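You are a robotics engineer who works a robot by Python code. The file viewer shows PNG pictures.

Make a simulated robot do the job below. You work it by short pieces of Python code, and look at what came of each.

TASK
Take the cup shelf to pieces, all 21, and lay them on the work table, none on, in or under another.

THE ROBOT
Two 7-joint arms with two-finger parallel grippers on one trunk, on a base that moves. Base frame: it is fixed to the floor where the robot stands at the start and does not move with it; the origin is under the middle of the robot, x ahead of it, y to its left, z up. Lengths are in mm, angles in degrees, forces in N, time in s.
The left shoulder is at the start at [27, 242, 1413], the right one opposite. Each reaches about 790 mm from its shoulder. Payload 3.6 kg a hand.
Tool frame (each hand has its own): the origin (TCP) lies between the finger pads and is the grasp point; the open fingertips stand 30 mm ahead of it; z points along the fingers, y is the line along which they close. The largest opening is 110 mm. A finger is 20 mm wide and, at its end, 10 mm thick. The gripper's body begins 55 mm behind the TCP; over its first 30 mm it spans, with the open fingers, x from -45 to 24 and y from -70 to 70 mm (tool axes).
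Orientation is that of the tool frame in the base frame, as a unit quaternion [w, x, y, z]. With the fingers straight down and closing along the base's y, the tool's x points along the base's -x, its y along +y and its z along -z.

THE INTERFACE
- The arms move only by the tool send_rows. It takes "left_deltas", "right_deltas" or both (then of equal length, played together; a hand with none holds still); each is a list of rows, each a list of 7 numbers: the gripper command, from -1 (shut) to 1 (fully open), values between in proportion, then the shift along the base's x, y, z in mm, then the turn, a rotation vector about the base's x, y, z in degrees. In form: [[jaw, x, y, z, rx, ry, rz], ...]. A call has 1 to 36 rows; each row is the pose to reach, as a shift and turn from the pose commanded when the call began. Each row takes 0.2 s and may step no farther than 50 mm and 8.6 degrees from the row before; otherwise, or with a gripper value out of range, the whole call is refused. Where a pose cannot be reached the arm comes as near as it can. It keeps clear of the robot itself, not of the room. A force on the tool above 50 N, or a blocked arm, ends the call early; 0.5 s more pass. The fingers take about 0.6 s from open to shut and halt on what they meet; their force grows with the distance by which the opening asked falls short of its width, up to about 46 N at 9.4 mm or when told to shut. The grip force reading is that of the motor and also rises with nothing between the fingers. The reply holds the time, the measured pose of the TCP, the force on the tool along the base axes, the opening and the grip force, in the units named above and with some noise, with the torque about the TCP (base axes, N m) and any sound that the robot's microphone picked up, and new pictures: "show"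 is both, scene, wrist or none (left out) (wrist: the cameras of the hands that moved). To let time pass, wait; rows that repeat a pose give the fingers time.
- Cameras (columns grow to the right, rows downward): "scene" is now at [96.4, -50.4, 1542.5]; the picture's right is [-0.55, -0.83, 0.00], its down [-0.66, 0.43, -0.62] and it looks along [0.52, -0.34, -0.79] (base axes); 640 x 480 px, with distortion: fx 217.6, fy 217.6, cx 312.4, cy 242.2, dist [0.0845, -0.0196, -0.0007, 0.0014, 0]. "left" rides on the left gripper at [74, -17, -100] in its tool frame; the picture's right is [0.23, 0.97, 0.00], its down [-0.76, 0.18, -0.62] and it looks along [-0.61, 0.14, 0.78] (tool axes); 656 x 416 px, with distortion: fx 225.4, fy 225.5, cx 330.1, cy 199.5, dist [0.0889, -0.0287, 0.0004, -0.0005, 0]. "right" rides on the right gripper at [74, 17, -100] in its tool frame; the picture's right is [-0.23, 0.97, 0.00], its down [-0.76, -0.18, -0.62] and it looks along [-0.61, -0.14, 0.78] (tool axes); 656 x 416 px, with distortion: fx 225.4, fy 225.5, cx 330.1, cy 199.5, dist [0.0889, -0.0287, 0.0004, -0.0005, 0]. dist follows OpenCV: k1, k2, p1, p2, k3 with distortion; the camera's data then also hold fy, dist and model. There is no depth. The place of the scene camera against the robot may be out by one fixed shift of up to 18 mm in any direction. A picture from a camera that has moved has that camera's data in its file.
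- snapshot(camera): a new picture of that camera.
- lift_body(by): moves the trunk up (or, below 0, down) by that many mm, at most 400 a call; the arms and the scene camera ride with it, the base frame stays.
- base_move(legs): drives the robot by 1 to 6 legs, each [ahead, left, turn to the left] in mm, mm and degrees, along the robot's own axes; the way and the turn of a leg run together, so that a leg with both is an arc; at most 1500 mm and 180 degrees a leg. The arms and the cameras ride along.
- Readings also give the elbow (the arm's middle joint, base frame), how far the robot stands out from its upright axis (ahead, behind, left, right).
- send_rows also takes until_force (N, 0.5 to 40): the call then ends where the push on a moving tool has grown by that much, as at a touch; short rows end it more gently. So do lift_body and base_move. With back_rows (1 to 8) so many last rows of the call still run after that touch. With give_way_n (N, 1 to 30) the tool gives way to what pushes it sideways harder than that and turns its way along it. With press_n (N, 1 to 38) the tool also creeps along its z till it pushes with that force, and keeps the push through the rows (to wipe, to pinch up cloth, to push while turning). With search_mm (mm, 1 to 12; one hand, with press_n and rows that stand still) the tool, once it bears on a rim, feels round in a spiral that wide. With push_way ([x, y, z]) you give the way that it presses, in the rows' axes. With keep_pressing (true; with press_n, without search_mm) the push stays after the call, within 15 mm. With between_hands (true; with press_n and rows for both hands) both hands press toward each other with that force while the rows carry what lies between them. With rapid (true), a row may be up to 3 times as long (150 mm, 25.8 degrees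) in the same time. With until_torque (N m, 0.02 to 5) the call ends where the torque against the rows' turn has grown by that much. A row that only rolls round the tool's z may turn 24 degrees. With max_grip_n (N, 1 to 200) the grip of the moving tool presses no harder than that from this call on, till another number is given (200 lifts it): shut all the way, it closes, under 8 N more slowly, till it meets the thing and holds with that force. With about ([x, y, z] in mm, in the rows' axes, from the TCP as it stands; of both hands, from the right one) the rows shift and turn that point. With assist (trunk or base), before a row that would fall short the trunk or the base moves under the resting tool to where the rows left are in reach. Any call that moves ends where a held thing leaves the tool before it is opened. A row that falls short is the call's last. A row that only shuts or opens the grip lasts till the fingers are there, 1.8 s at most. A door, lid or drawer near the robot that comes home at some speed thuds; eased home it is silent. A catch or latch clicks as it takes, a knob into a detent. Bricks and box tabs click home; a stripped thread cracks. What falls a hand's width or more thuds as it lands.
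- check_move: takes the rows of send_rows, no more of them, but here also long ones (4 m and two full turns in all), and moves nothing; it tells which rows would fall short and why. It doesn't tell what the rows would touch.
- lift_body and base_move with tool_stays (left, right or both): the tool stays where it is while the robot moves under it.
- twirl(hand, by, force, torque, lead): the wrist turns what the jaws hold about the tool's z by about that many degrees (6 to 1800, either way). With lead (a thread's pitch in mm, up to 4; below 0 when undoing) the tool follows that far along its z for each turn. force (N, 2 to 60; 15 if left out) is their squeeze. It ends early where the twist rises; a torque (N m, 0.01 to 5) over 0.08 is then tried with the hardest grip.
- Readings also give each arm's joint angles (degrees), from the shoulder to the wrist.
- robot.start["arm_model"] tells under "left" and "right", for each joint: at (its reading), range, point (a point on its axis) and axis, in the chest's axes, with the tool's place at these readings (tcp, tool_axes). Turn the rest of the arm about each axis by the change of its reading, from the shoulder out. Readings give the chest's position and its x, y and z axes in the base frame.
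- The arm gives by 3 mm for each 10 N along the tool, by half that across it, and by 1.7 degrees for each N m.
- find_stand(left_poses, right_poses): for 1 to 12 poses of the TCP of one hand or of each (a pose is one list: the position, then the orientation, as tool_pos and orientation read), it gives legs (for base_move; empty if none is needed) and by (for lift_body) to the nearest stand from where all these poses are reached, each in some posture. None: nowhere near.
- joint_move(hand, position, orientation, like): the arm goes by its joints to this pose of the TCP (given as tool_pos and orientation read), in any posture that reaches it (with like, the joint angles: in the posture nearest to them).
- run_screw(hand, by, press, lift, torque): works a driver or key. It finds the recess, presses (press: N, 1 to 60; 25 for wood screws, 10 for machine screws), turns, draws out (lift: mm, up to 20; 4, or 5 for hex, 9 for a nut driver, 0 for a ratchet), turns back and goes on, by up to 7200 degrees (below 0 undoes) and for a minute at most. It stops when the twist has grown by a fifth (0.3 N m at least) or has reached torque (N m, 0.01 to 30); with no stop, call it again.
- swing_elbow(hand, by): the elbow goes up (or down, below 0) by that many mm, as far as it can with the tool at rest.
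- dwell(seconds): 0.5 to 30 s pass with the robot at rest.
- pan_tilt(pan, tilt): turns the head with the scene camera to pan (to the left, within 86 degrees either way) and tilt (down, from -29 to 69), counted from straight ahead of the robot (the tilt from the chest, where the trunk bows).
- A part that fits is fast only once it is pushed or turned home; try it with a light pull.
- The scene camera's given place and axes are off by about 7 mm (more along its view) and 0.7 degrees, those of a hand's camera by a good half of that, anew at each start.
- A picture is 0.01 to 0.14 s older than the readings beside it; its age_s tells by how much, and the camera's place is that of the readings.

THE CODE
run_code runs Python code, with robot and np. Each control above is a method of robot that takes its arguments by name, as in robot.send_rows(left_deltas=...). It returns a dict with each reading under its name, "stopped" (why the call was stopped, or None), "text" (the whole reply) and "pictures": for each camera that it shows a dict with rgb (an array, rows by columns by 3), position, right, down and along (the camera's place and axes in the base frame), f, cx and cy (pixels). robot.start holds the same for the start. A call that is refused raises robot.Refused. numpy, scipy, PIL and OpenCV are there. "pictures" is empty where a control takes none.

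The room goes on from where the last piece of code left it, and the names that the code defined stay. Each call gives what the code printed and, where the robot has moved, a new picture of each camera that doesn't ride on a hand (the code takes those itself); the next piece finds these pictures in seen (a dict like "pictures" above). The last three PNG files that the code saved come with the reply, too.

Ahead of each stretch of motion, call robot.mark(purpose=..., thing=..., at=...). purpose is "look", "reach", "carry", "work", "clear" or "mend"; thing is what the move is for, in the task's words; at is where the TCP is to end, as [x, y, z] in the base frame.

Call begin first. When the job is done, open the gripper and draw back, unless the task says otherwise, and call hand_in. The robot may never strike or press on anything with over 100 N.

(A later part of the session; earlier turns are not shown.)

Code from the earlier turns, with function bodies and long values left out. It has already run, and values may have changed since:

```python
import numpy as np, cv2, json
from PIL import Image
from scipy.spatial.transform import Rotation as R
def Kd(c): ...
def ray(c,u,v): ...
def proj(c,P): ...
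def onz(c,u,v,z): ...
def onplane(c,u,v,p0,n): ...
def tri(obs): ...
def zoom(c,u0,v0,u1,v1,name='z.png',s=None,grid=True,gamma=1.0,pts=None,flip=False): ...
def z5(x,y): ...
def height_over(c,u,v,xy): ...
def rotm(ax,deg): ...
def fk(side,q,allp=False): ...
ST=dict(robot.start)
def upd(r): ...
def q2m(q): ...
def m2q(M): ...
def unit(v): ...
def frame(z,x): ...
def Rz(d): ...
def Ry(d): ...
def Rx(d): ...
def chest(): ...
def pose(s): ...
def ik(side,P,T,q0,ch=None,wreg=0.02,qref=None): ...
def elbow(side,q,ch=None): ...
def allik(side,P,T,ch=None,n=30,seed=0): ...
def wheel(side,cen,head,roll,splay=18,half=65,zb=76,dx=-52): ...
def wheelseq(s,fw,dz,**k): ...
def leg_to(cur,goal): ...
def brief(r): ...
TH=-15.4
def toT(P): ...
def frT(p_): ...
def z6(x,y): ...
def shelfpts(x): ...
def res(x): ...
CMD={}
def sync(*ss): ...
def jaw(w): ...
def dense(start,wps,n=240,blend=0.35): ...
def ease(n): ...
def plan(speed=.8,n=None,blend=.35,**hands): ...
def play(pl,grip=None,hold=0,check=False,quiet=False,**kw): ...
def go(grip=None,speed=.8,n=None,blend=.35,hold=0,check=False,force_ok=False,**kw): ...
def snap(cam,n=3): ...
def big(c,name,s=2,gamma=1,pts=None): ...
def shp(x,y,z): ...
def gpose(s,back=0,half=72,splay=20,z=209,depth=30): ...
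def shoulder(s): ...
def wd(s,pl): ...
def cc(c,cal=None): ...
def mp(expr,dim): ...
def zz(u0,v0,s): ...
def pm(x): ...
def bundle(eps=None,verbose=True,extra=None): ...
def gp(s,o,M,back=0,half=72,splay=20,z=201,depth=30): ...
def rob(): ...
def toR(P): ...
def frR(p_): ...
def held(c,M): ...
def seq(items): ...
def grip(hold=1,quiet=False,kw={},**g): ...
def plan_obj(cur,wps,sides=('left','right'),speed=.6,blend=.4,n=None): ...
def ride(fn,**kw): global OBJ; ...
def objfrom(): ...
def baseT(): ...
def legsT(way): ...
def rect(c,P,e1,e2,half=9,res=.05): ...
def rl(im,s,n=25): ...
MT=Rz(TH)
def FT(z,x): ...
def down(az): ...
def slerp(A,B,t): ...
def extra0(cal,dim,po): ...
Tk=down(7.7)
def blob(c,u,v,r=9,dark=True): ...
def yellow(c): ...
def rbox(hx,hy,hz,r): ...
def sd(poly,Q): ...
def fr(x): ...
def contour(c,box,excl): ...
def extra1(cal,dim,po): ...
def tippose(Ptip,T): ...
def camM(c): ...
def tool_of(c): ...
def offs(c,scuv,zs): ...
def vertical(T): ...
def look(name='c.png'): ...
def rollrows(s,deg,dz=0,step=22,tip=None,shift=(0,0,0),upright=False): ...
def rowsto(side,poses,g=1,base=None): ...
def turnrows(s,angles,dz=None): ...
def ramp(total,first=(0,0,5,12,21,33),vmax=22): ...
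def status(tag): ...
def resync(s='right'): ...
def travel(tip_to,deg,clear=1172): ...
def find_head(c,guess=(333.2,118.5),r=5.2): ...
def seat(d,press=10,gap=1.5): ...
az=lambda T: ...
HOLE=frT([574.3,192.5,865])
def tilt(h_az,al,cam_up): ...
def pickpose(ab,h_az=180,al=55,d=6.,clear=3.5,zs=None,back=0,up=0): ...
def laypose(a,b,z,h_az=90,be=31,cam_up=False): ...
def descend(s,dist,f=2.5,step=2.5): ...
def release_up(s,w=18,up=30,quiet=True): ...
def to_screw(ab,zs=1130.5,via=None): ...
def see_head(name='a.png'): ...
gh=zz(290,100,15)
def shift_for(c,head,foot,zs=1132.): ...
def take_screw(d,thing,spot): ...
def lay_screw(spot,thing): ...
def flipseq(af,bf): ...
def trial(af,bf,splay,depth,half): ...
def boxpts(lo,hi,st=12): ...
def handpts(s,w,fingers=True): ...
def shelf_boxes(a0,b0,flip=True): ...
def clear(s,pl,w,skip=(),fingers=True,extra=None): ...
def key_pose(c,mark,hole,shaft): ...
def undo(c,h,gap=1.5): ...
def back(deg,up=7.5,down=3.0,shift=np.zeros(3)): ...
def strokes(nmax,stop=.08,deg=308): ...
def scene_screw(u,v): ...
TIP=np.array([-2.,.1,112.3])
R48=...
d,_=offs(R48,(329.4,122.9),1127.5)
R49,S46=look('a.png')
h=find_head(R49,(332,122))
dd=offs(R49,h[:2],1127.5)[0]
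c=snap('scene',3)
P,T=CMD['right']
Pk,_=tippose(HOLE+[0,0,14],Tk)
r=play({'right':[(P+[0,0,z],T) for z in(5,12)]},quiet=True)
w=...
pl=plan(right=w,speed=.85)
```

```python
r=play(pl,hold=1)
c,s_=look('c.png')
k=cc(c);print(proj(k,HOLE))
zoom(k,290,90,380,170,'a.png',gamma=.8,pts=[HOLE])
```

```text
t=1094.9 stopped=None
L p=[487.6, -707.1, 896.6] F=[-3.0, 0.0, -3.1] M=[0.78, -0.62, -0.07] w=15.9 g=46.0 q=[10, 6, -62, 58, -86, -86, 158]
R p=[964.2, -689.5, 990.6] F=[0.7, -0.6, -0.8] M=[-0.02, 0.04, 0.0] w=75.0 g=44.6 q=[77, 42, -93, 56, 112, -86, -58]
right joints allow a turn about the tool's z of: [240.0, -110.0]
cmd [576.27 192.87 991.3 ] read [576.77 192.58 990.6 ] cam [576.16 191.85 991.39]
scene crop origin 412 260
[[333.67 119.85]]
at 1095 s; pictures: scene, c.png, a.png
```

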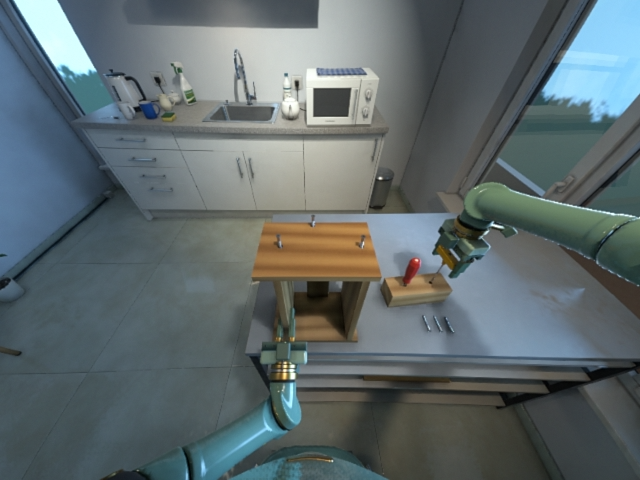

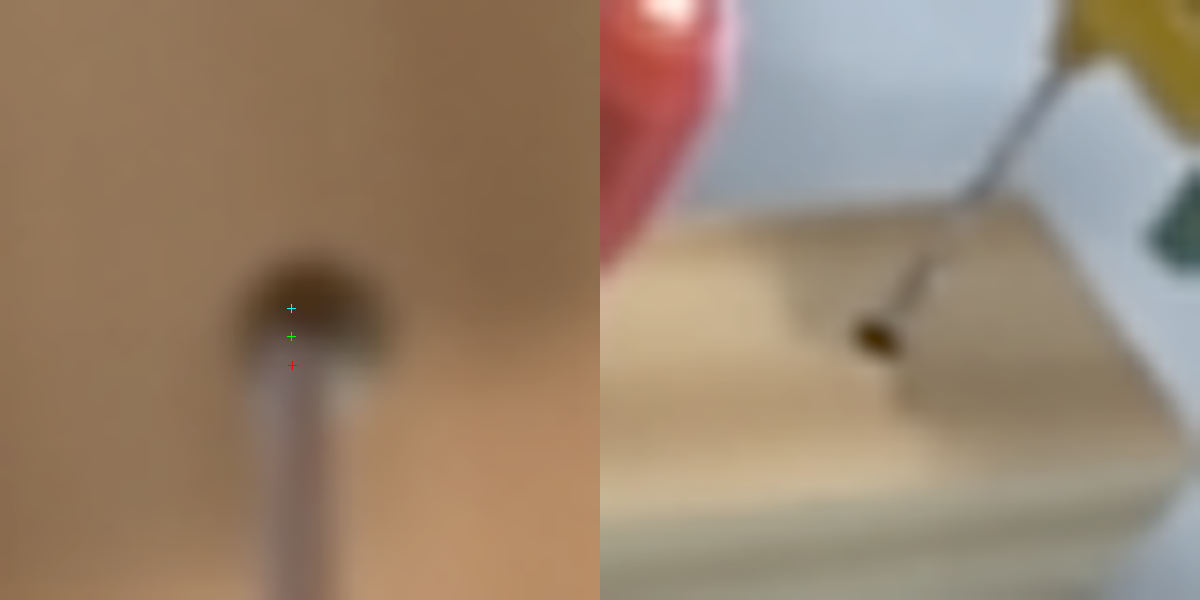

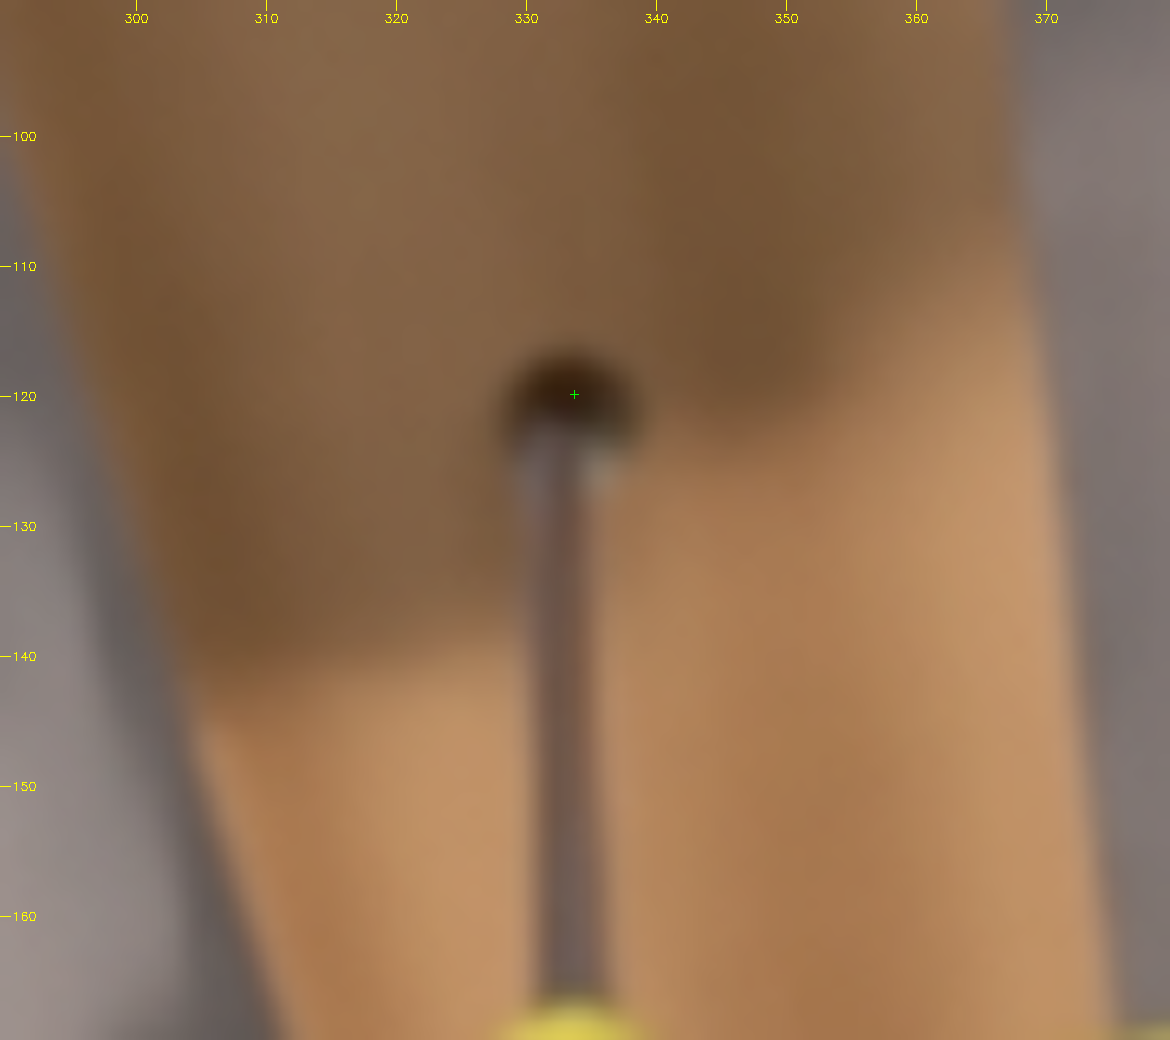

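```python
d,tp=offs(c,(332.9,121.4),865);print(MT.T@d,toT(tp))
P,T=CMD['right'];P=P+np.array([d[0],d[1],0])*.8
r=play({'right':[(P-[0,0,z],T) for z in(3,7,11,15,19,23,27)]},until_force=4,quiet=True);print(r['stopped'],ST['right_force'],toT(pose('right')[0]))
if not r['stopped']:
    P,T=CMD['right'];dz=P[2]-917
    r=play({'right':[(P-[0,0,dz*(i+1)/10],T) for i in range(10)]},until_force=5,quiet=True);print(r['stopped'],ST['right_force'],toT(pose('right')[0]))
```

```text
[ -2.93  -0.73 -14.1 ] [575.77 194.12 879.1 ]
None [0.9, 0.5, -0.8] [574.23 193.12 963.1 ]
None [0.0, -0.3, 1.0] [574.49 194.44 917.8 ]
at 1100 s; pictures: scene
```

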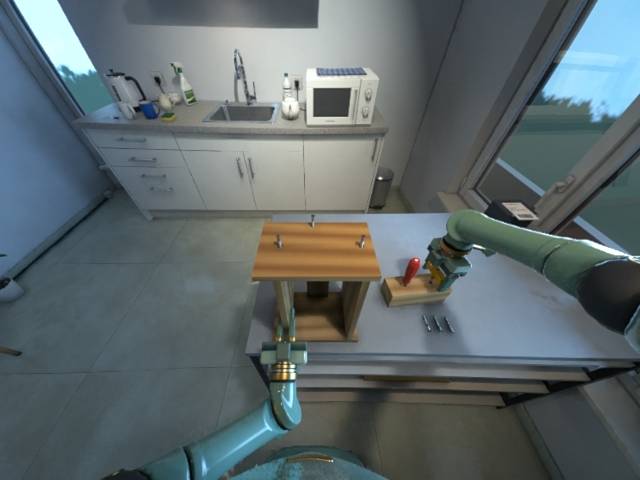

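```python
P,T=CMD['right']
robot.mark(purpose='clear',thing='hex key',at=list(P+[0,0,95]))
r=play({'right':[(P+[0,0,z],T) for z in(0,0,0,8,25,50)]},grip={'right':[jaw(84),jaw(94)]},quiet=True);print(r['stopped'],ST['right_force'],ST['right_gripper_width'])
ab=(298.5,105.5)
Pp,Tp=pickpose(ab,zs=1130.5,back=20,up=2)
w=[(P+[0,0,110],T),(frT([530,130,1110]),down(-60)),(frT([430,105,1185]),tilt(215,35,True)),(Pp+MT@np.array([35,0,8]),Tp),(Pp,Tp)]
pl=plan(right=w,speed=.9)
print(len(pl['right']),clear('right',pl['right'][3:],94),clear('right',pl['right'][-8:],24));print(play(pl,check=True))
```

```text
None [0.9, -1.1, 0.3] 93.7
35 {'topside': (5, 31), 'board2': (26, 31)} {'topside': (5, 7), 'board2': (26, 7)}
every row is in reach
at 1103 s; pictures: scene
```

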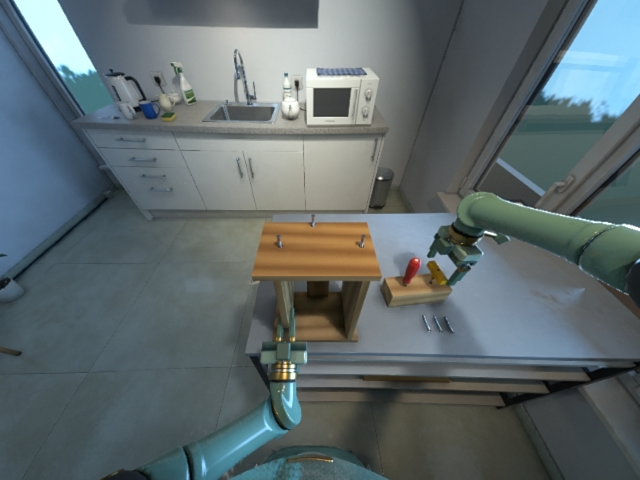

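```python
robot.mark(purpose='reach',thing='screw 4',at=list(pickpose(ab,zs=1130.5)[0]))
n=len(pl['right']);g=[jaw(94)]*4+list(np.linspace(jaw(94),jaw(24),14))
r=play(pl,grip={'right':g},hold=2)
Rh=see_head()
```

```text
t=1111.4 stopped=None
L p=[487.6, -706.9, 896.4] F=[-4.3, -1.8, -1.0] M=[0.18, -0.63, 0.1] w=15.9 g=45.8 q=[10, 6, -62, 58, -87, -86, 158]
R p=[717.2, -709.6, 1162.2] F=[1.3, 0.2, 0.5] M=[0.02, 0.02, -0.03] w=23.4 g=0.0 q=[84, 55, -90, 98, 150, -60, 128]
right joints allow a turn about the tool's z of: [50.0, -360.0]
cmd [ 342.81  105.5  1161.4 ] cam [ 344.06  106.68 1162.26]
at 1111 s; pictures: scene, a.png
```

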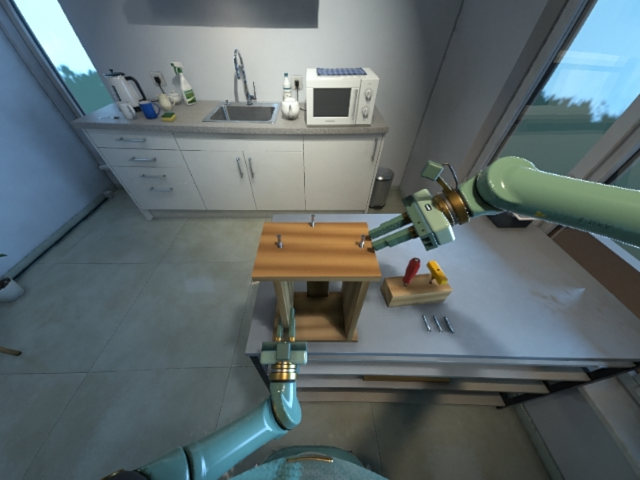

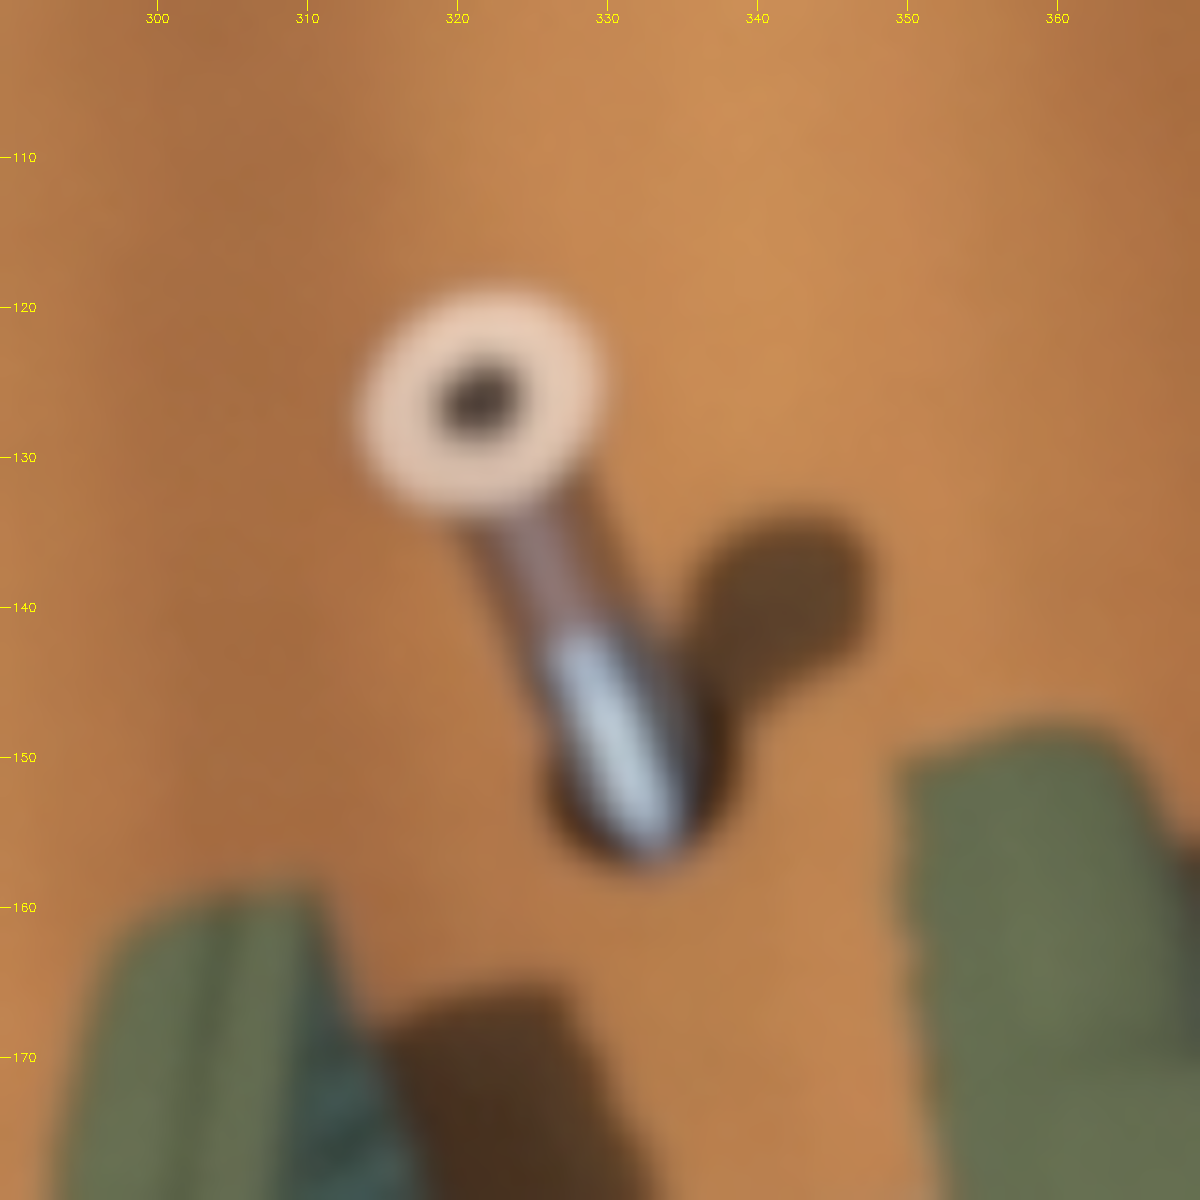

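```python
d=shift_for(Rh,gh(482,402),gh(643,775));print(MT.T@d)
assert np.linalg.norm(d)<30
ok=take_screw(d,'screw 4',(514,72));print(ok)
```

```text
head [ 296.89  103.78 1162.8 ] foot [ 298.47  105.05 1132.  ]
[-22.52  -1.38  -1.71]
width 5.5 [1.0, 1.7, 0.3]
None [0.2, -0.4, 0.0] 5.5
True
at 1121 s; pictures: scene, b.png
```

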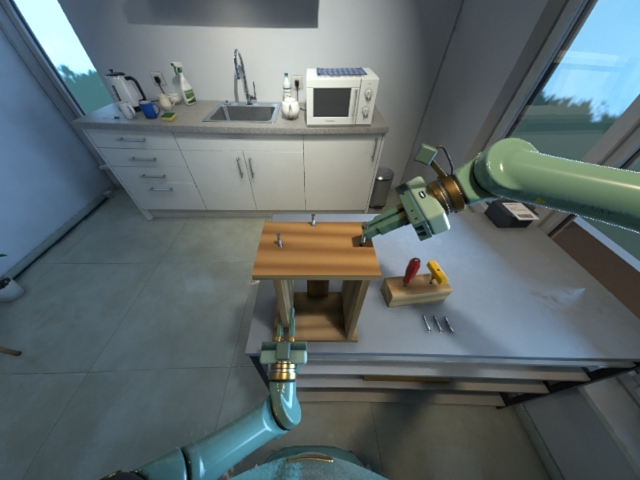

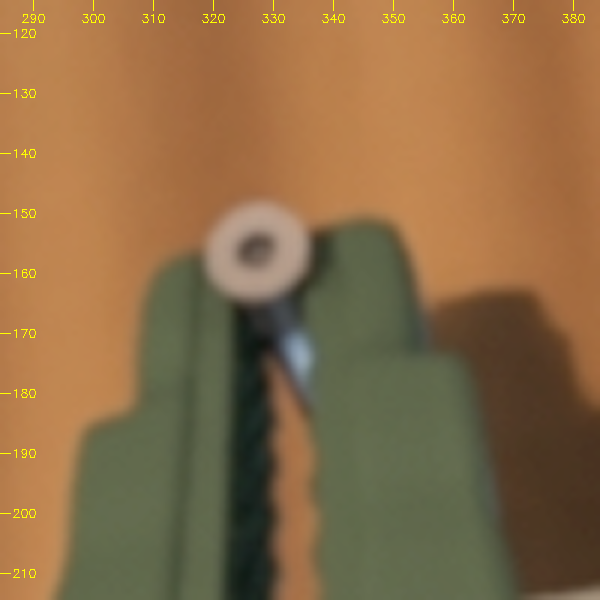

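```python
def lay_chk(spot):
    P,T=CMD['right'];Pl,Tl=laypose(*spot,807);a=toT(P)
    w=[(frT([max(a[0]+40,300),(a[1]+85)/2,1205]),slerp(T,Tl,.1)),(frT([430,85,1185]),slerp(T,Tl,.3)),(frT([max(spot[0]-30,520),55,980]),slerp(T,Tl,.8)),(Pl+[0,0,30],Tl),(Pl,Tl)]
    return clear('right',plan(right=w,speed=.9)['right'],6)
print(lay_chk((514,72)))
ok=lay_screw((514,72),'screw 4');print(ok)
if ok:
    ab=(193.5,171)
    P,T=CMD['right'];Pp,Tp=pickpose(ab,zs=1130.5,back=20,up=2);a=toT(P)
    w=[(frT([a[0]-10,55,990]),slerp(T,Tp,.2)),(frT([440,85,1185]),slerp(T,Tp,.75)),(Pp+MT@np.array([45,0,10]),Tp),(Pp,Tp)]
    cl=clear('right',plan(right=w,speed=.9)['right'],24);print(cl)
    if min(v[0] for v in cl.values())>=3:
        robot.mark(purpose='reach',thing='screw 5',at=list(pickpose(ab,zs=1130.5)[0]))
        r=to_screw(ab);brief(r);Rh=see_head()
```

```text
{'table': (6, 19), 'topside': (35, 0)}
t=1126.5 stopped=stopped in row 5 (right hand): the force on the tool changed by as much as was asked; the commanded pose now lies on the row's line, as far along as the tool got
L p=[487.6, -707.6, 897.7] F=[1.4, 0.8, -10.6] M=[-0.16, -0.24, 0.06] w=15.9 g=45.8 q=[10, 6, -62, 58, -86, -85, 158]
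R p=[871.5, -795.4, 831.1] F=[-0.2, 0.7, -0.4] M=[0.02, 0.01, -0.04] w=5.5 g=22.2 q=[49, 54, -99, 92, 25, -43, 95]
right joints allow a turn about the tool's z of: [170.0, -310.0]
stopped in row 5 (right hand): the force on the tool changed by as much as was asked; the commanded pose now lies on the row's line, as far along as the tool got
corner [515.37  72.91 800.37] width 5.5
True
{'topside': (5, 20), 'rail': (21, 20), 'board2': (31, 16), 'table': (34, 0)}
t=1133.5 stopped=None
L p=[487.2, -707.6, 897.8] F=[-0.8, -0.3, -10.0] M=[0.11, -0.35, -0.03] w=15.9 g=45.7 q=[10, 7, -62, 59, -87, -85, 158]
R p=[630.7, -619.9, 1161.0] F=[-0.3, 0.6, -0.5] M=[0.02, -0.01, -0.02] w=23.6 g=0.0 q=[82, 33, -86, 79, 145, -61, 134]
right joints allow a turn about the tool's z of: [50.0, -340.0]
cmd [ 237.81  171.   1161.4 ] cam [ 237.49  171.1  1160.58]
at 1134 s; pictures: scene, c.png, a.png
```

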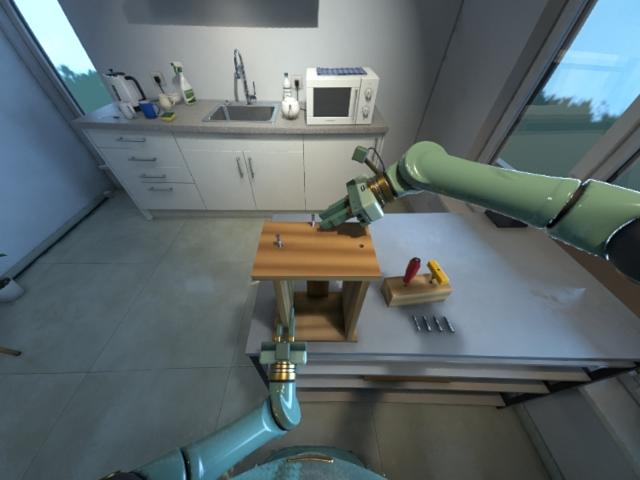

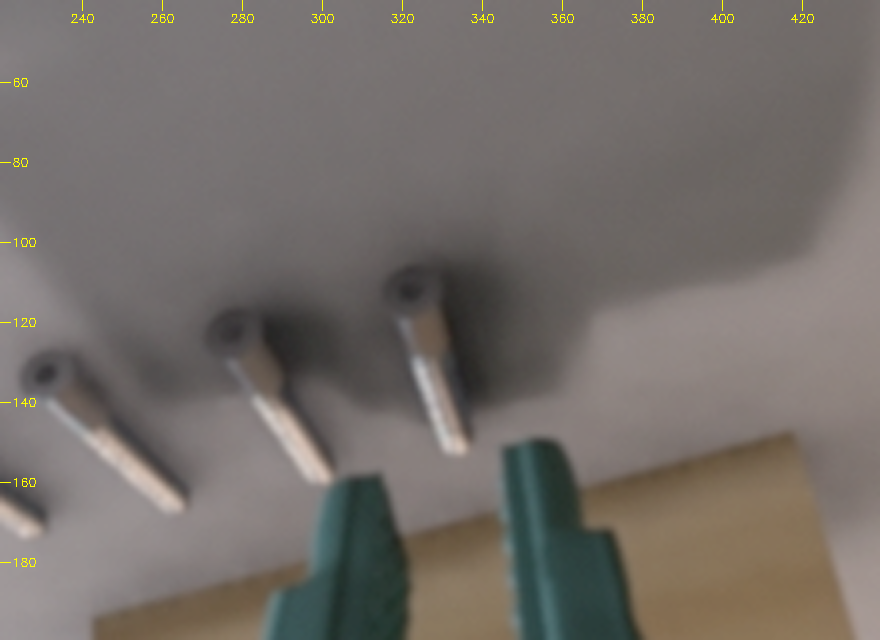

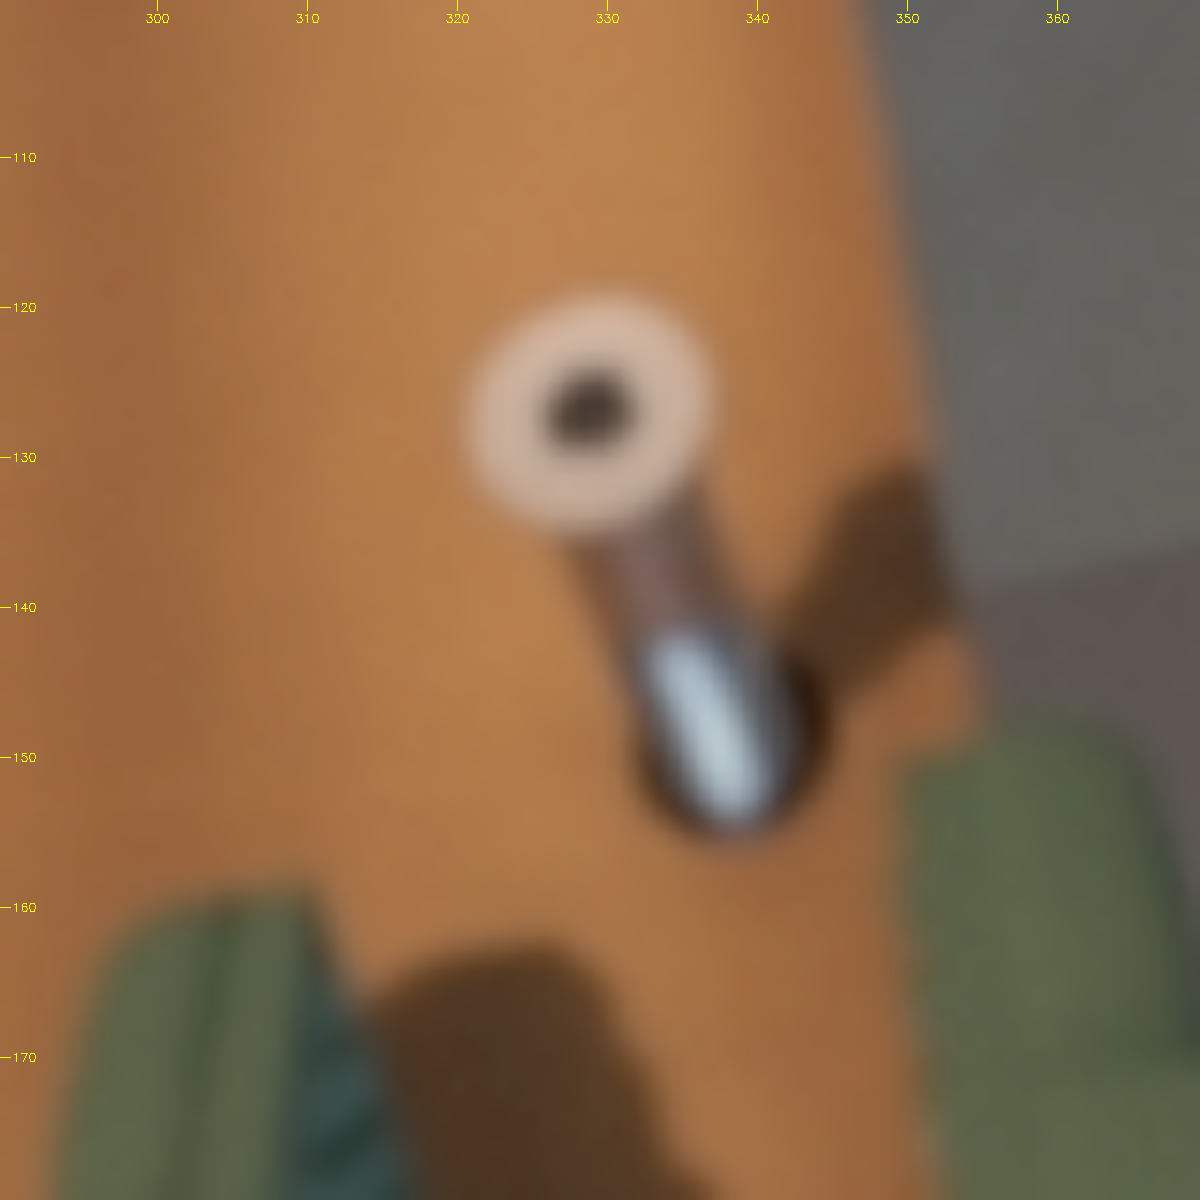

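```python
sync('left');Pl_,Tl_=CMD['left'];r=play({'left':[(Pl_-[0,0,1.2],Tl_),(Pl_-[0,0,2.4],Tl_)]},quiet=True);print(ST['left_force'],toT(pose('left')[0]))
d=shift_for(Rh,gh(590,411),gh(735,745));print(MT.T@d)
assert np.linalg.norm(d)<30
ok=take_screw(d,'screw 5',(482,72));print(ok,ST['left_force'])
```

```text
[1.5, 0.6, -2.4] [121.65  48.65 897.8 ]
head [ 193.19  172.56 1162.8 ] foot [ 192.59  173.87 1132.  ]
[-20.7    3.19   0.09]
width 5.6 [0.0, 1.3, 0.1]
None [-0.7, 0.0, -0.5] 5.6
True [-1.9, -0.4, 2.9]
at 1139 s; pictures: scene, b.png
```

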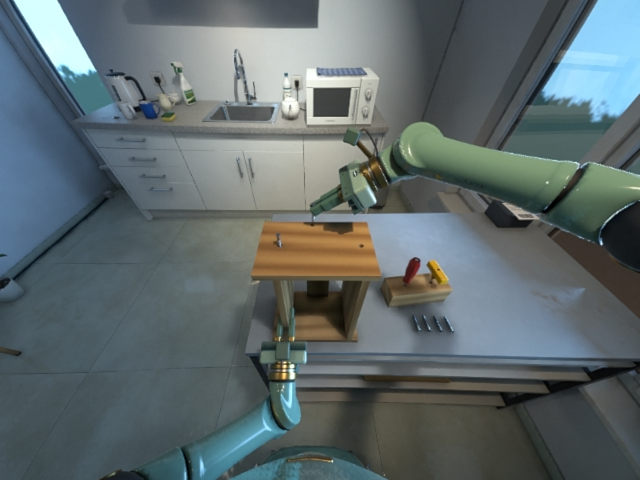

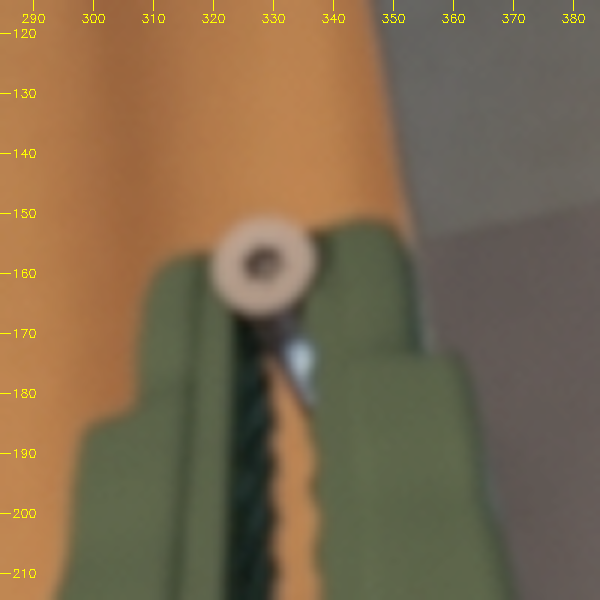

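```python
cl=lay_chk((482,72));print(cl)
assert min(v[0] for v in cl.values())>=4
ok=lay_screw((482,72),'screw 5');print(ok)
if ok:
    ab=(120,106)
    P,T=CMD['right'];Pp,Tp=pickpose(ab,zs=1130.5,back=20,up=2);a=toT(P)
    w=[(frT([a[0]+5,55,990]),slerp(T,Tp,.2)),(frT([440,85,1185]),slerp(T,Tp,.75)),(Pp+MT@np.array([45,0,14]),Tp),(Pp,Tp)]
    pl=plan(right=w,speed=.9);cl=clear('right',pl['right'],24);print(cl)
    if min(v[0] for v in cl.values())>=3:
        robot.mark(purpose='reach',thing='screw 6',at=list(pickpose(ab,zs=1130.5)[0]))
        r=go(right=w,grip={'right':jaw(24)},speed=.9,hold=2);Rh=see_head()
```

```text
{'table': (6, 20), 'topside': (37, 0)}
t=1145.0 stopped=stopped in row 5 (right hand): the force on the tool changed by as much as was asked; the commanded pose now lies on the row's line, as far along as the tool got
L p=[487.2, -707.6, 897.3] F=[2.1, 1.1, -9.2] M=[0.28, -0.29, 0.13] w=15.9 g=45.8 q=[10, 6, -62, 58, -87, -85, 158]
R p=[839.5, -787.5, 831.1] F=[-0.8, -1.4, 2.2] M=[-0.02, 0.03, -0.02] w=5.6 g=22.4 q=[46, 51, -95, 94, 26, -50, 97]
right joints allow a turn about the tool's z of: [160.0, -310.0]
stopped in row 5 (right hand): the force on the tool changed by as much as was asked; the commanded pose now lies on the row's line, as far along as the tool got
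corner [482.63  72.11 800.39] width 5.6
True
{'topside': (5, 22), 'board1': (26, 22), 'table': (33, 0), 'board2': (35, 16)}
t=1153.4 stopped=None
L p=[487.2, -707.4, 897.7] F=[1.9, -0.5, -9.9] M=[0.17, -0.32, -0.12] w=15.9 g=46.4 q=[10, 6, -62, 58, -87, -86, 158]
R p=[541.7, -662.9, 1159.9] F=[0.8, -0.3, 0.5] M=[-0.02, 0.02, -0.01] w=24.1 g=0.0 q=[81, 30, -87, 95, 126, -48, 151]
right joints allow a turn about the tool's z of: [50.0, -340.0]
cmd [ 164.31  106.   1161.4 ] cam [ 161.28  106.71 1159.65]
at 1154 s; pictures: scene, c.png, a.png
```

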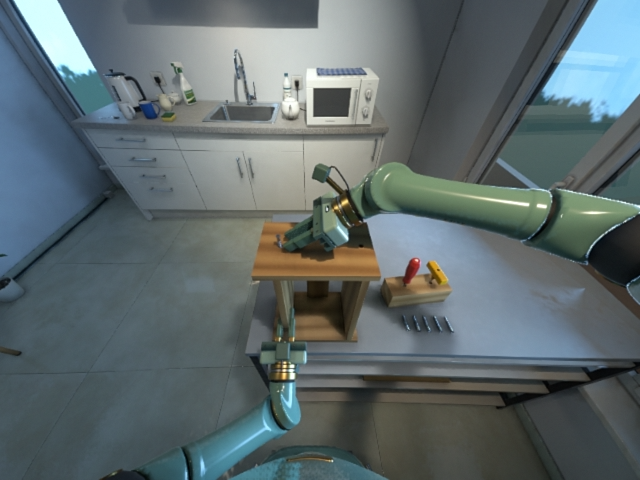

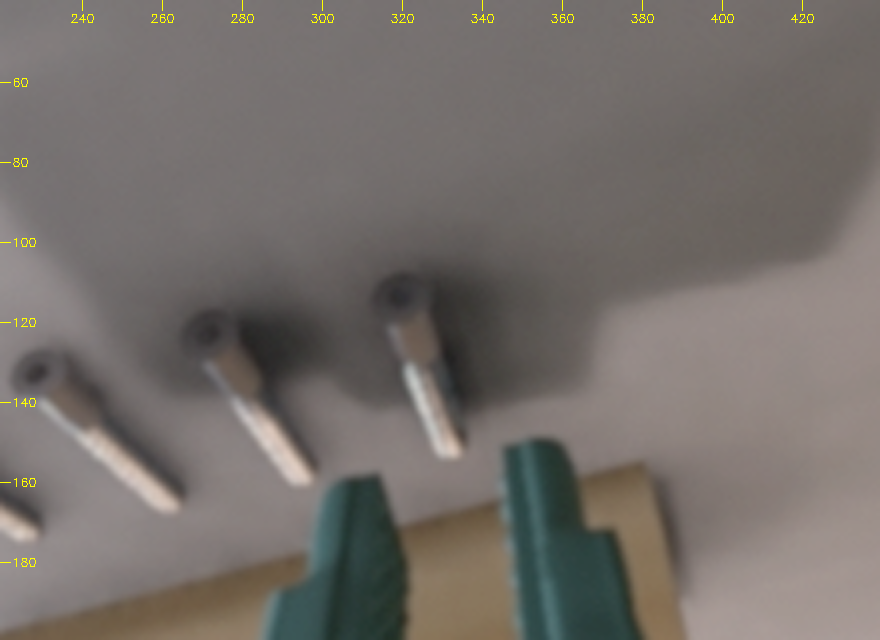

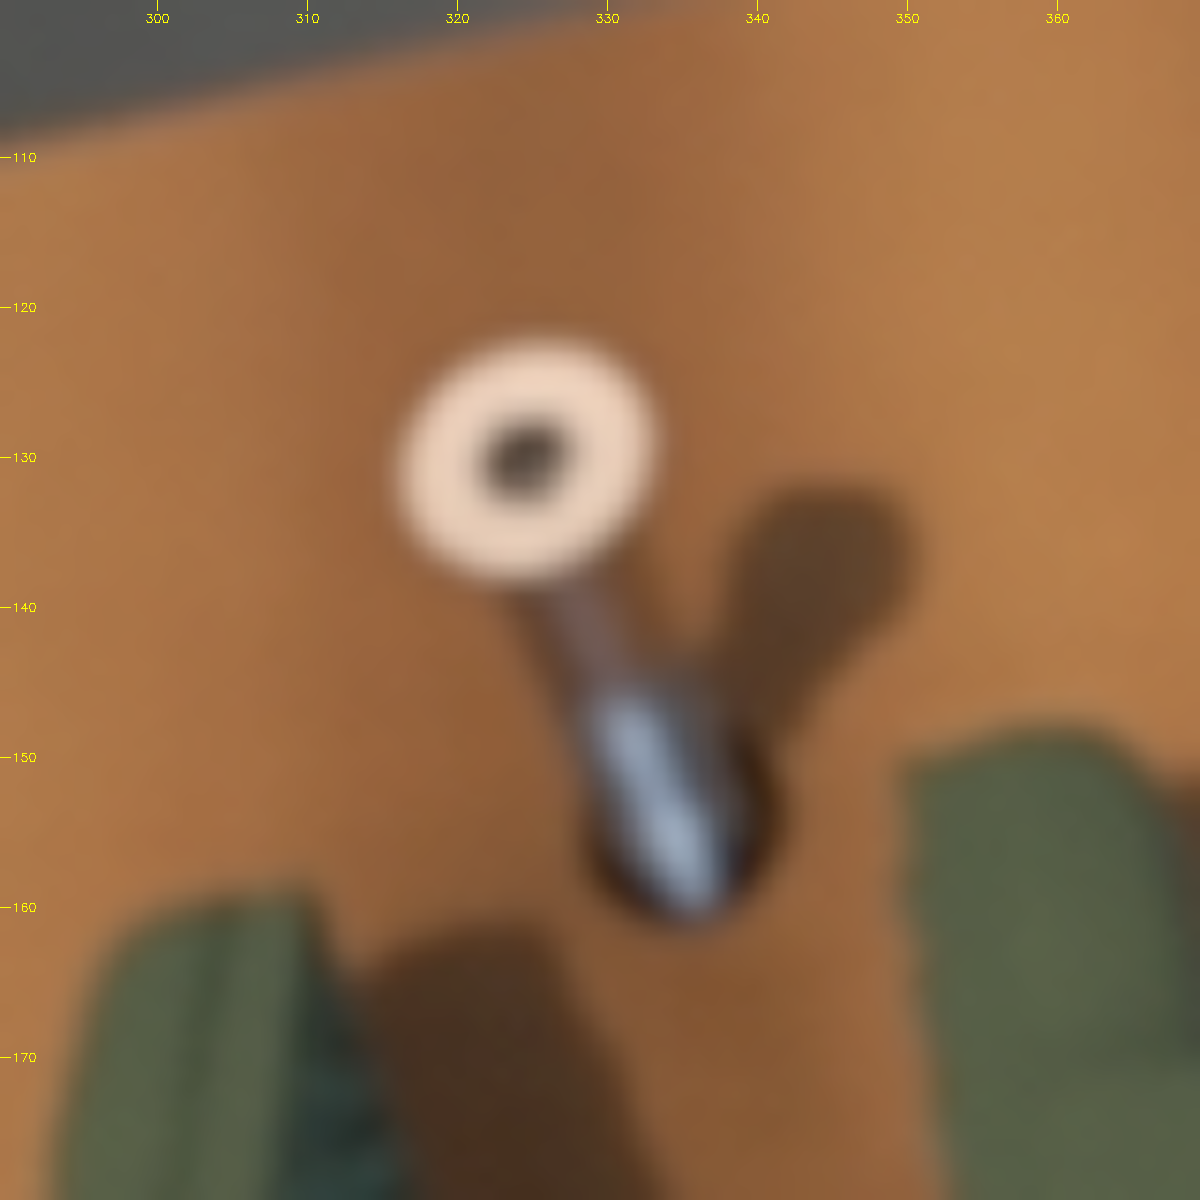

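```python
d=shift_for(Rh,gh(525,460),gh(685,826));print(MT.T@d)
assert np.linalg.norm(d)<30
ok=take_screw(d,'screw 6',(450,72));print(ok,ST['left_force'])
if ok:
    P,T=CMD['right'];Pl,Tl=laypose(450,72,807);a=toT(P)
    w=[(frT([300,95,1205]),slerp(T,Tl,.1)),(frT([430,80,1185]),slerp(T,Tl,.3)),(frT([490,50,980]),slerp(T,Tl,.8)),(Pl+[0,0,30],Tl),(Pl,Tl)]
    pl=plan(right=w,speed=.9);print(clear('right',pl['right'],6),play(pl,check=True))
```

```text
head [ 119.04  105.48 1162.8 ] foot [ 120.46  106.69 1132.  ]
[-17.69   0.38   0.97]
width 5.5 [-0.4, 1.7, 0.3]
None [-0.2, 0.0, -0.2] 5.5
True [0.7, 1.0, -10.1]
{'table': (6, 22), 'topside': (37, 0)} every row is in reach
at 1158 s; pictures: scene, b.png
```

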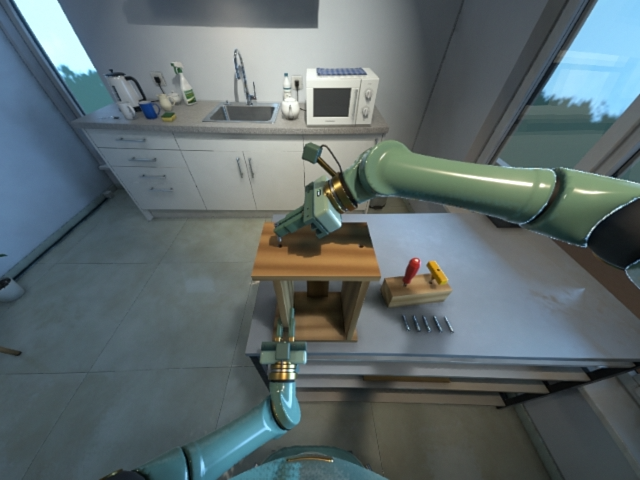

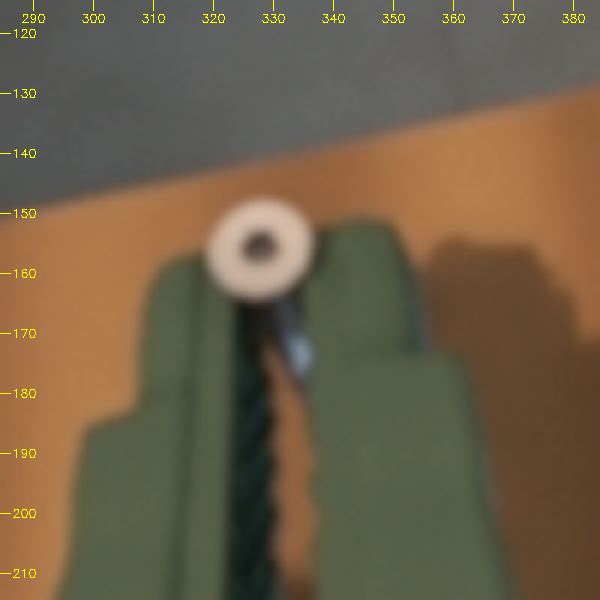

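```python
r=play(pl,quiet=True)
r=descend('right',10,step=2);print('corner',toT(pose('right')[0]+pose('right')[1]@np.array([9.7,0,30])),'width',ST['right_gripper_width'])
if r['stopped']:
    robot.mark(purpose='clear',thing='screw 6',at=list(CMD['right'][0]+[0,0,30]))
    release_up('right');c=snap('right',2);big(cc(c),'c.png',gamma=.7)
cl_=snap('left',3);big(cc(cl_),'b.png',gamma=.7)
S=snap('scene',4);zoom(cc(S),230,200,470,380,'a.png',gamma=.7)
```

```text
t=1165.5 stopped=stopped in row 5 (right hand): the force on the tool changed by as much as was asked; the commanded pose now lies on the row's line, as far along as the tool got
L p=[487.3, -707.3, 898.2] F=[1.0, 0.1, -12.3] M=[-0.06, -0.28, -0.03] w=15.9 g=45.7 q=[10, 6, -62, 58, -87, -86, 158]
R p=[807.9, -778.7, 831.1] F=[-0.6, 0.2, -0.4] M=[0.0, -0.03, -0.01] w=5.5 g=26.7 q=[46, 47, -95, 95, 27, -55, 100]
right joints allow a turn about the tool's z of: [160.0, -310.0]
stopped in row 5 (right hand): the force on the tool changed by as much as was asked; the commanded pose now lies on the row's line, as far along as the tool got
corner [449.84  72.2  800.39] width 5.5
at 1168 s; pictures: scene, c.png, b.png, a.png
```

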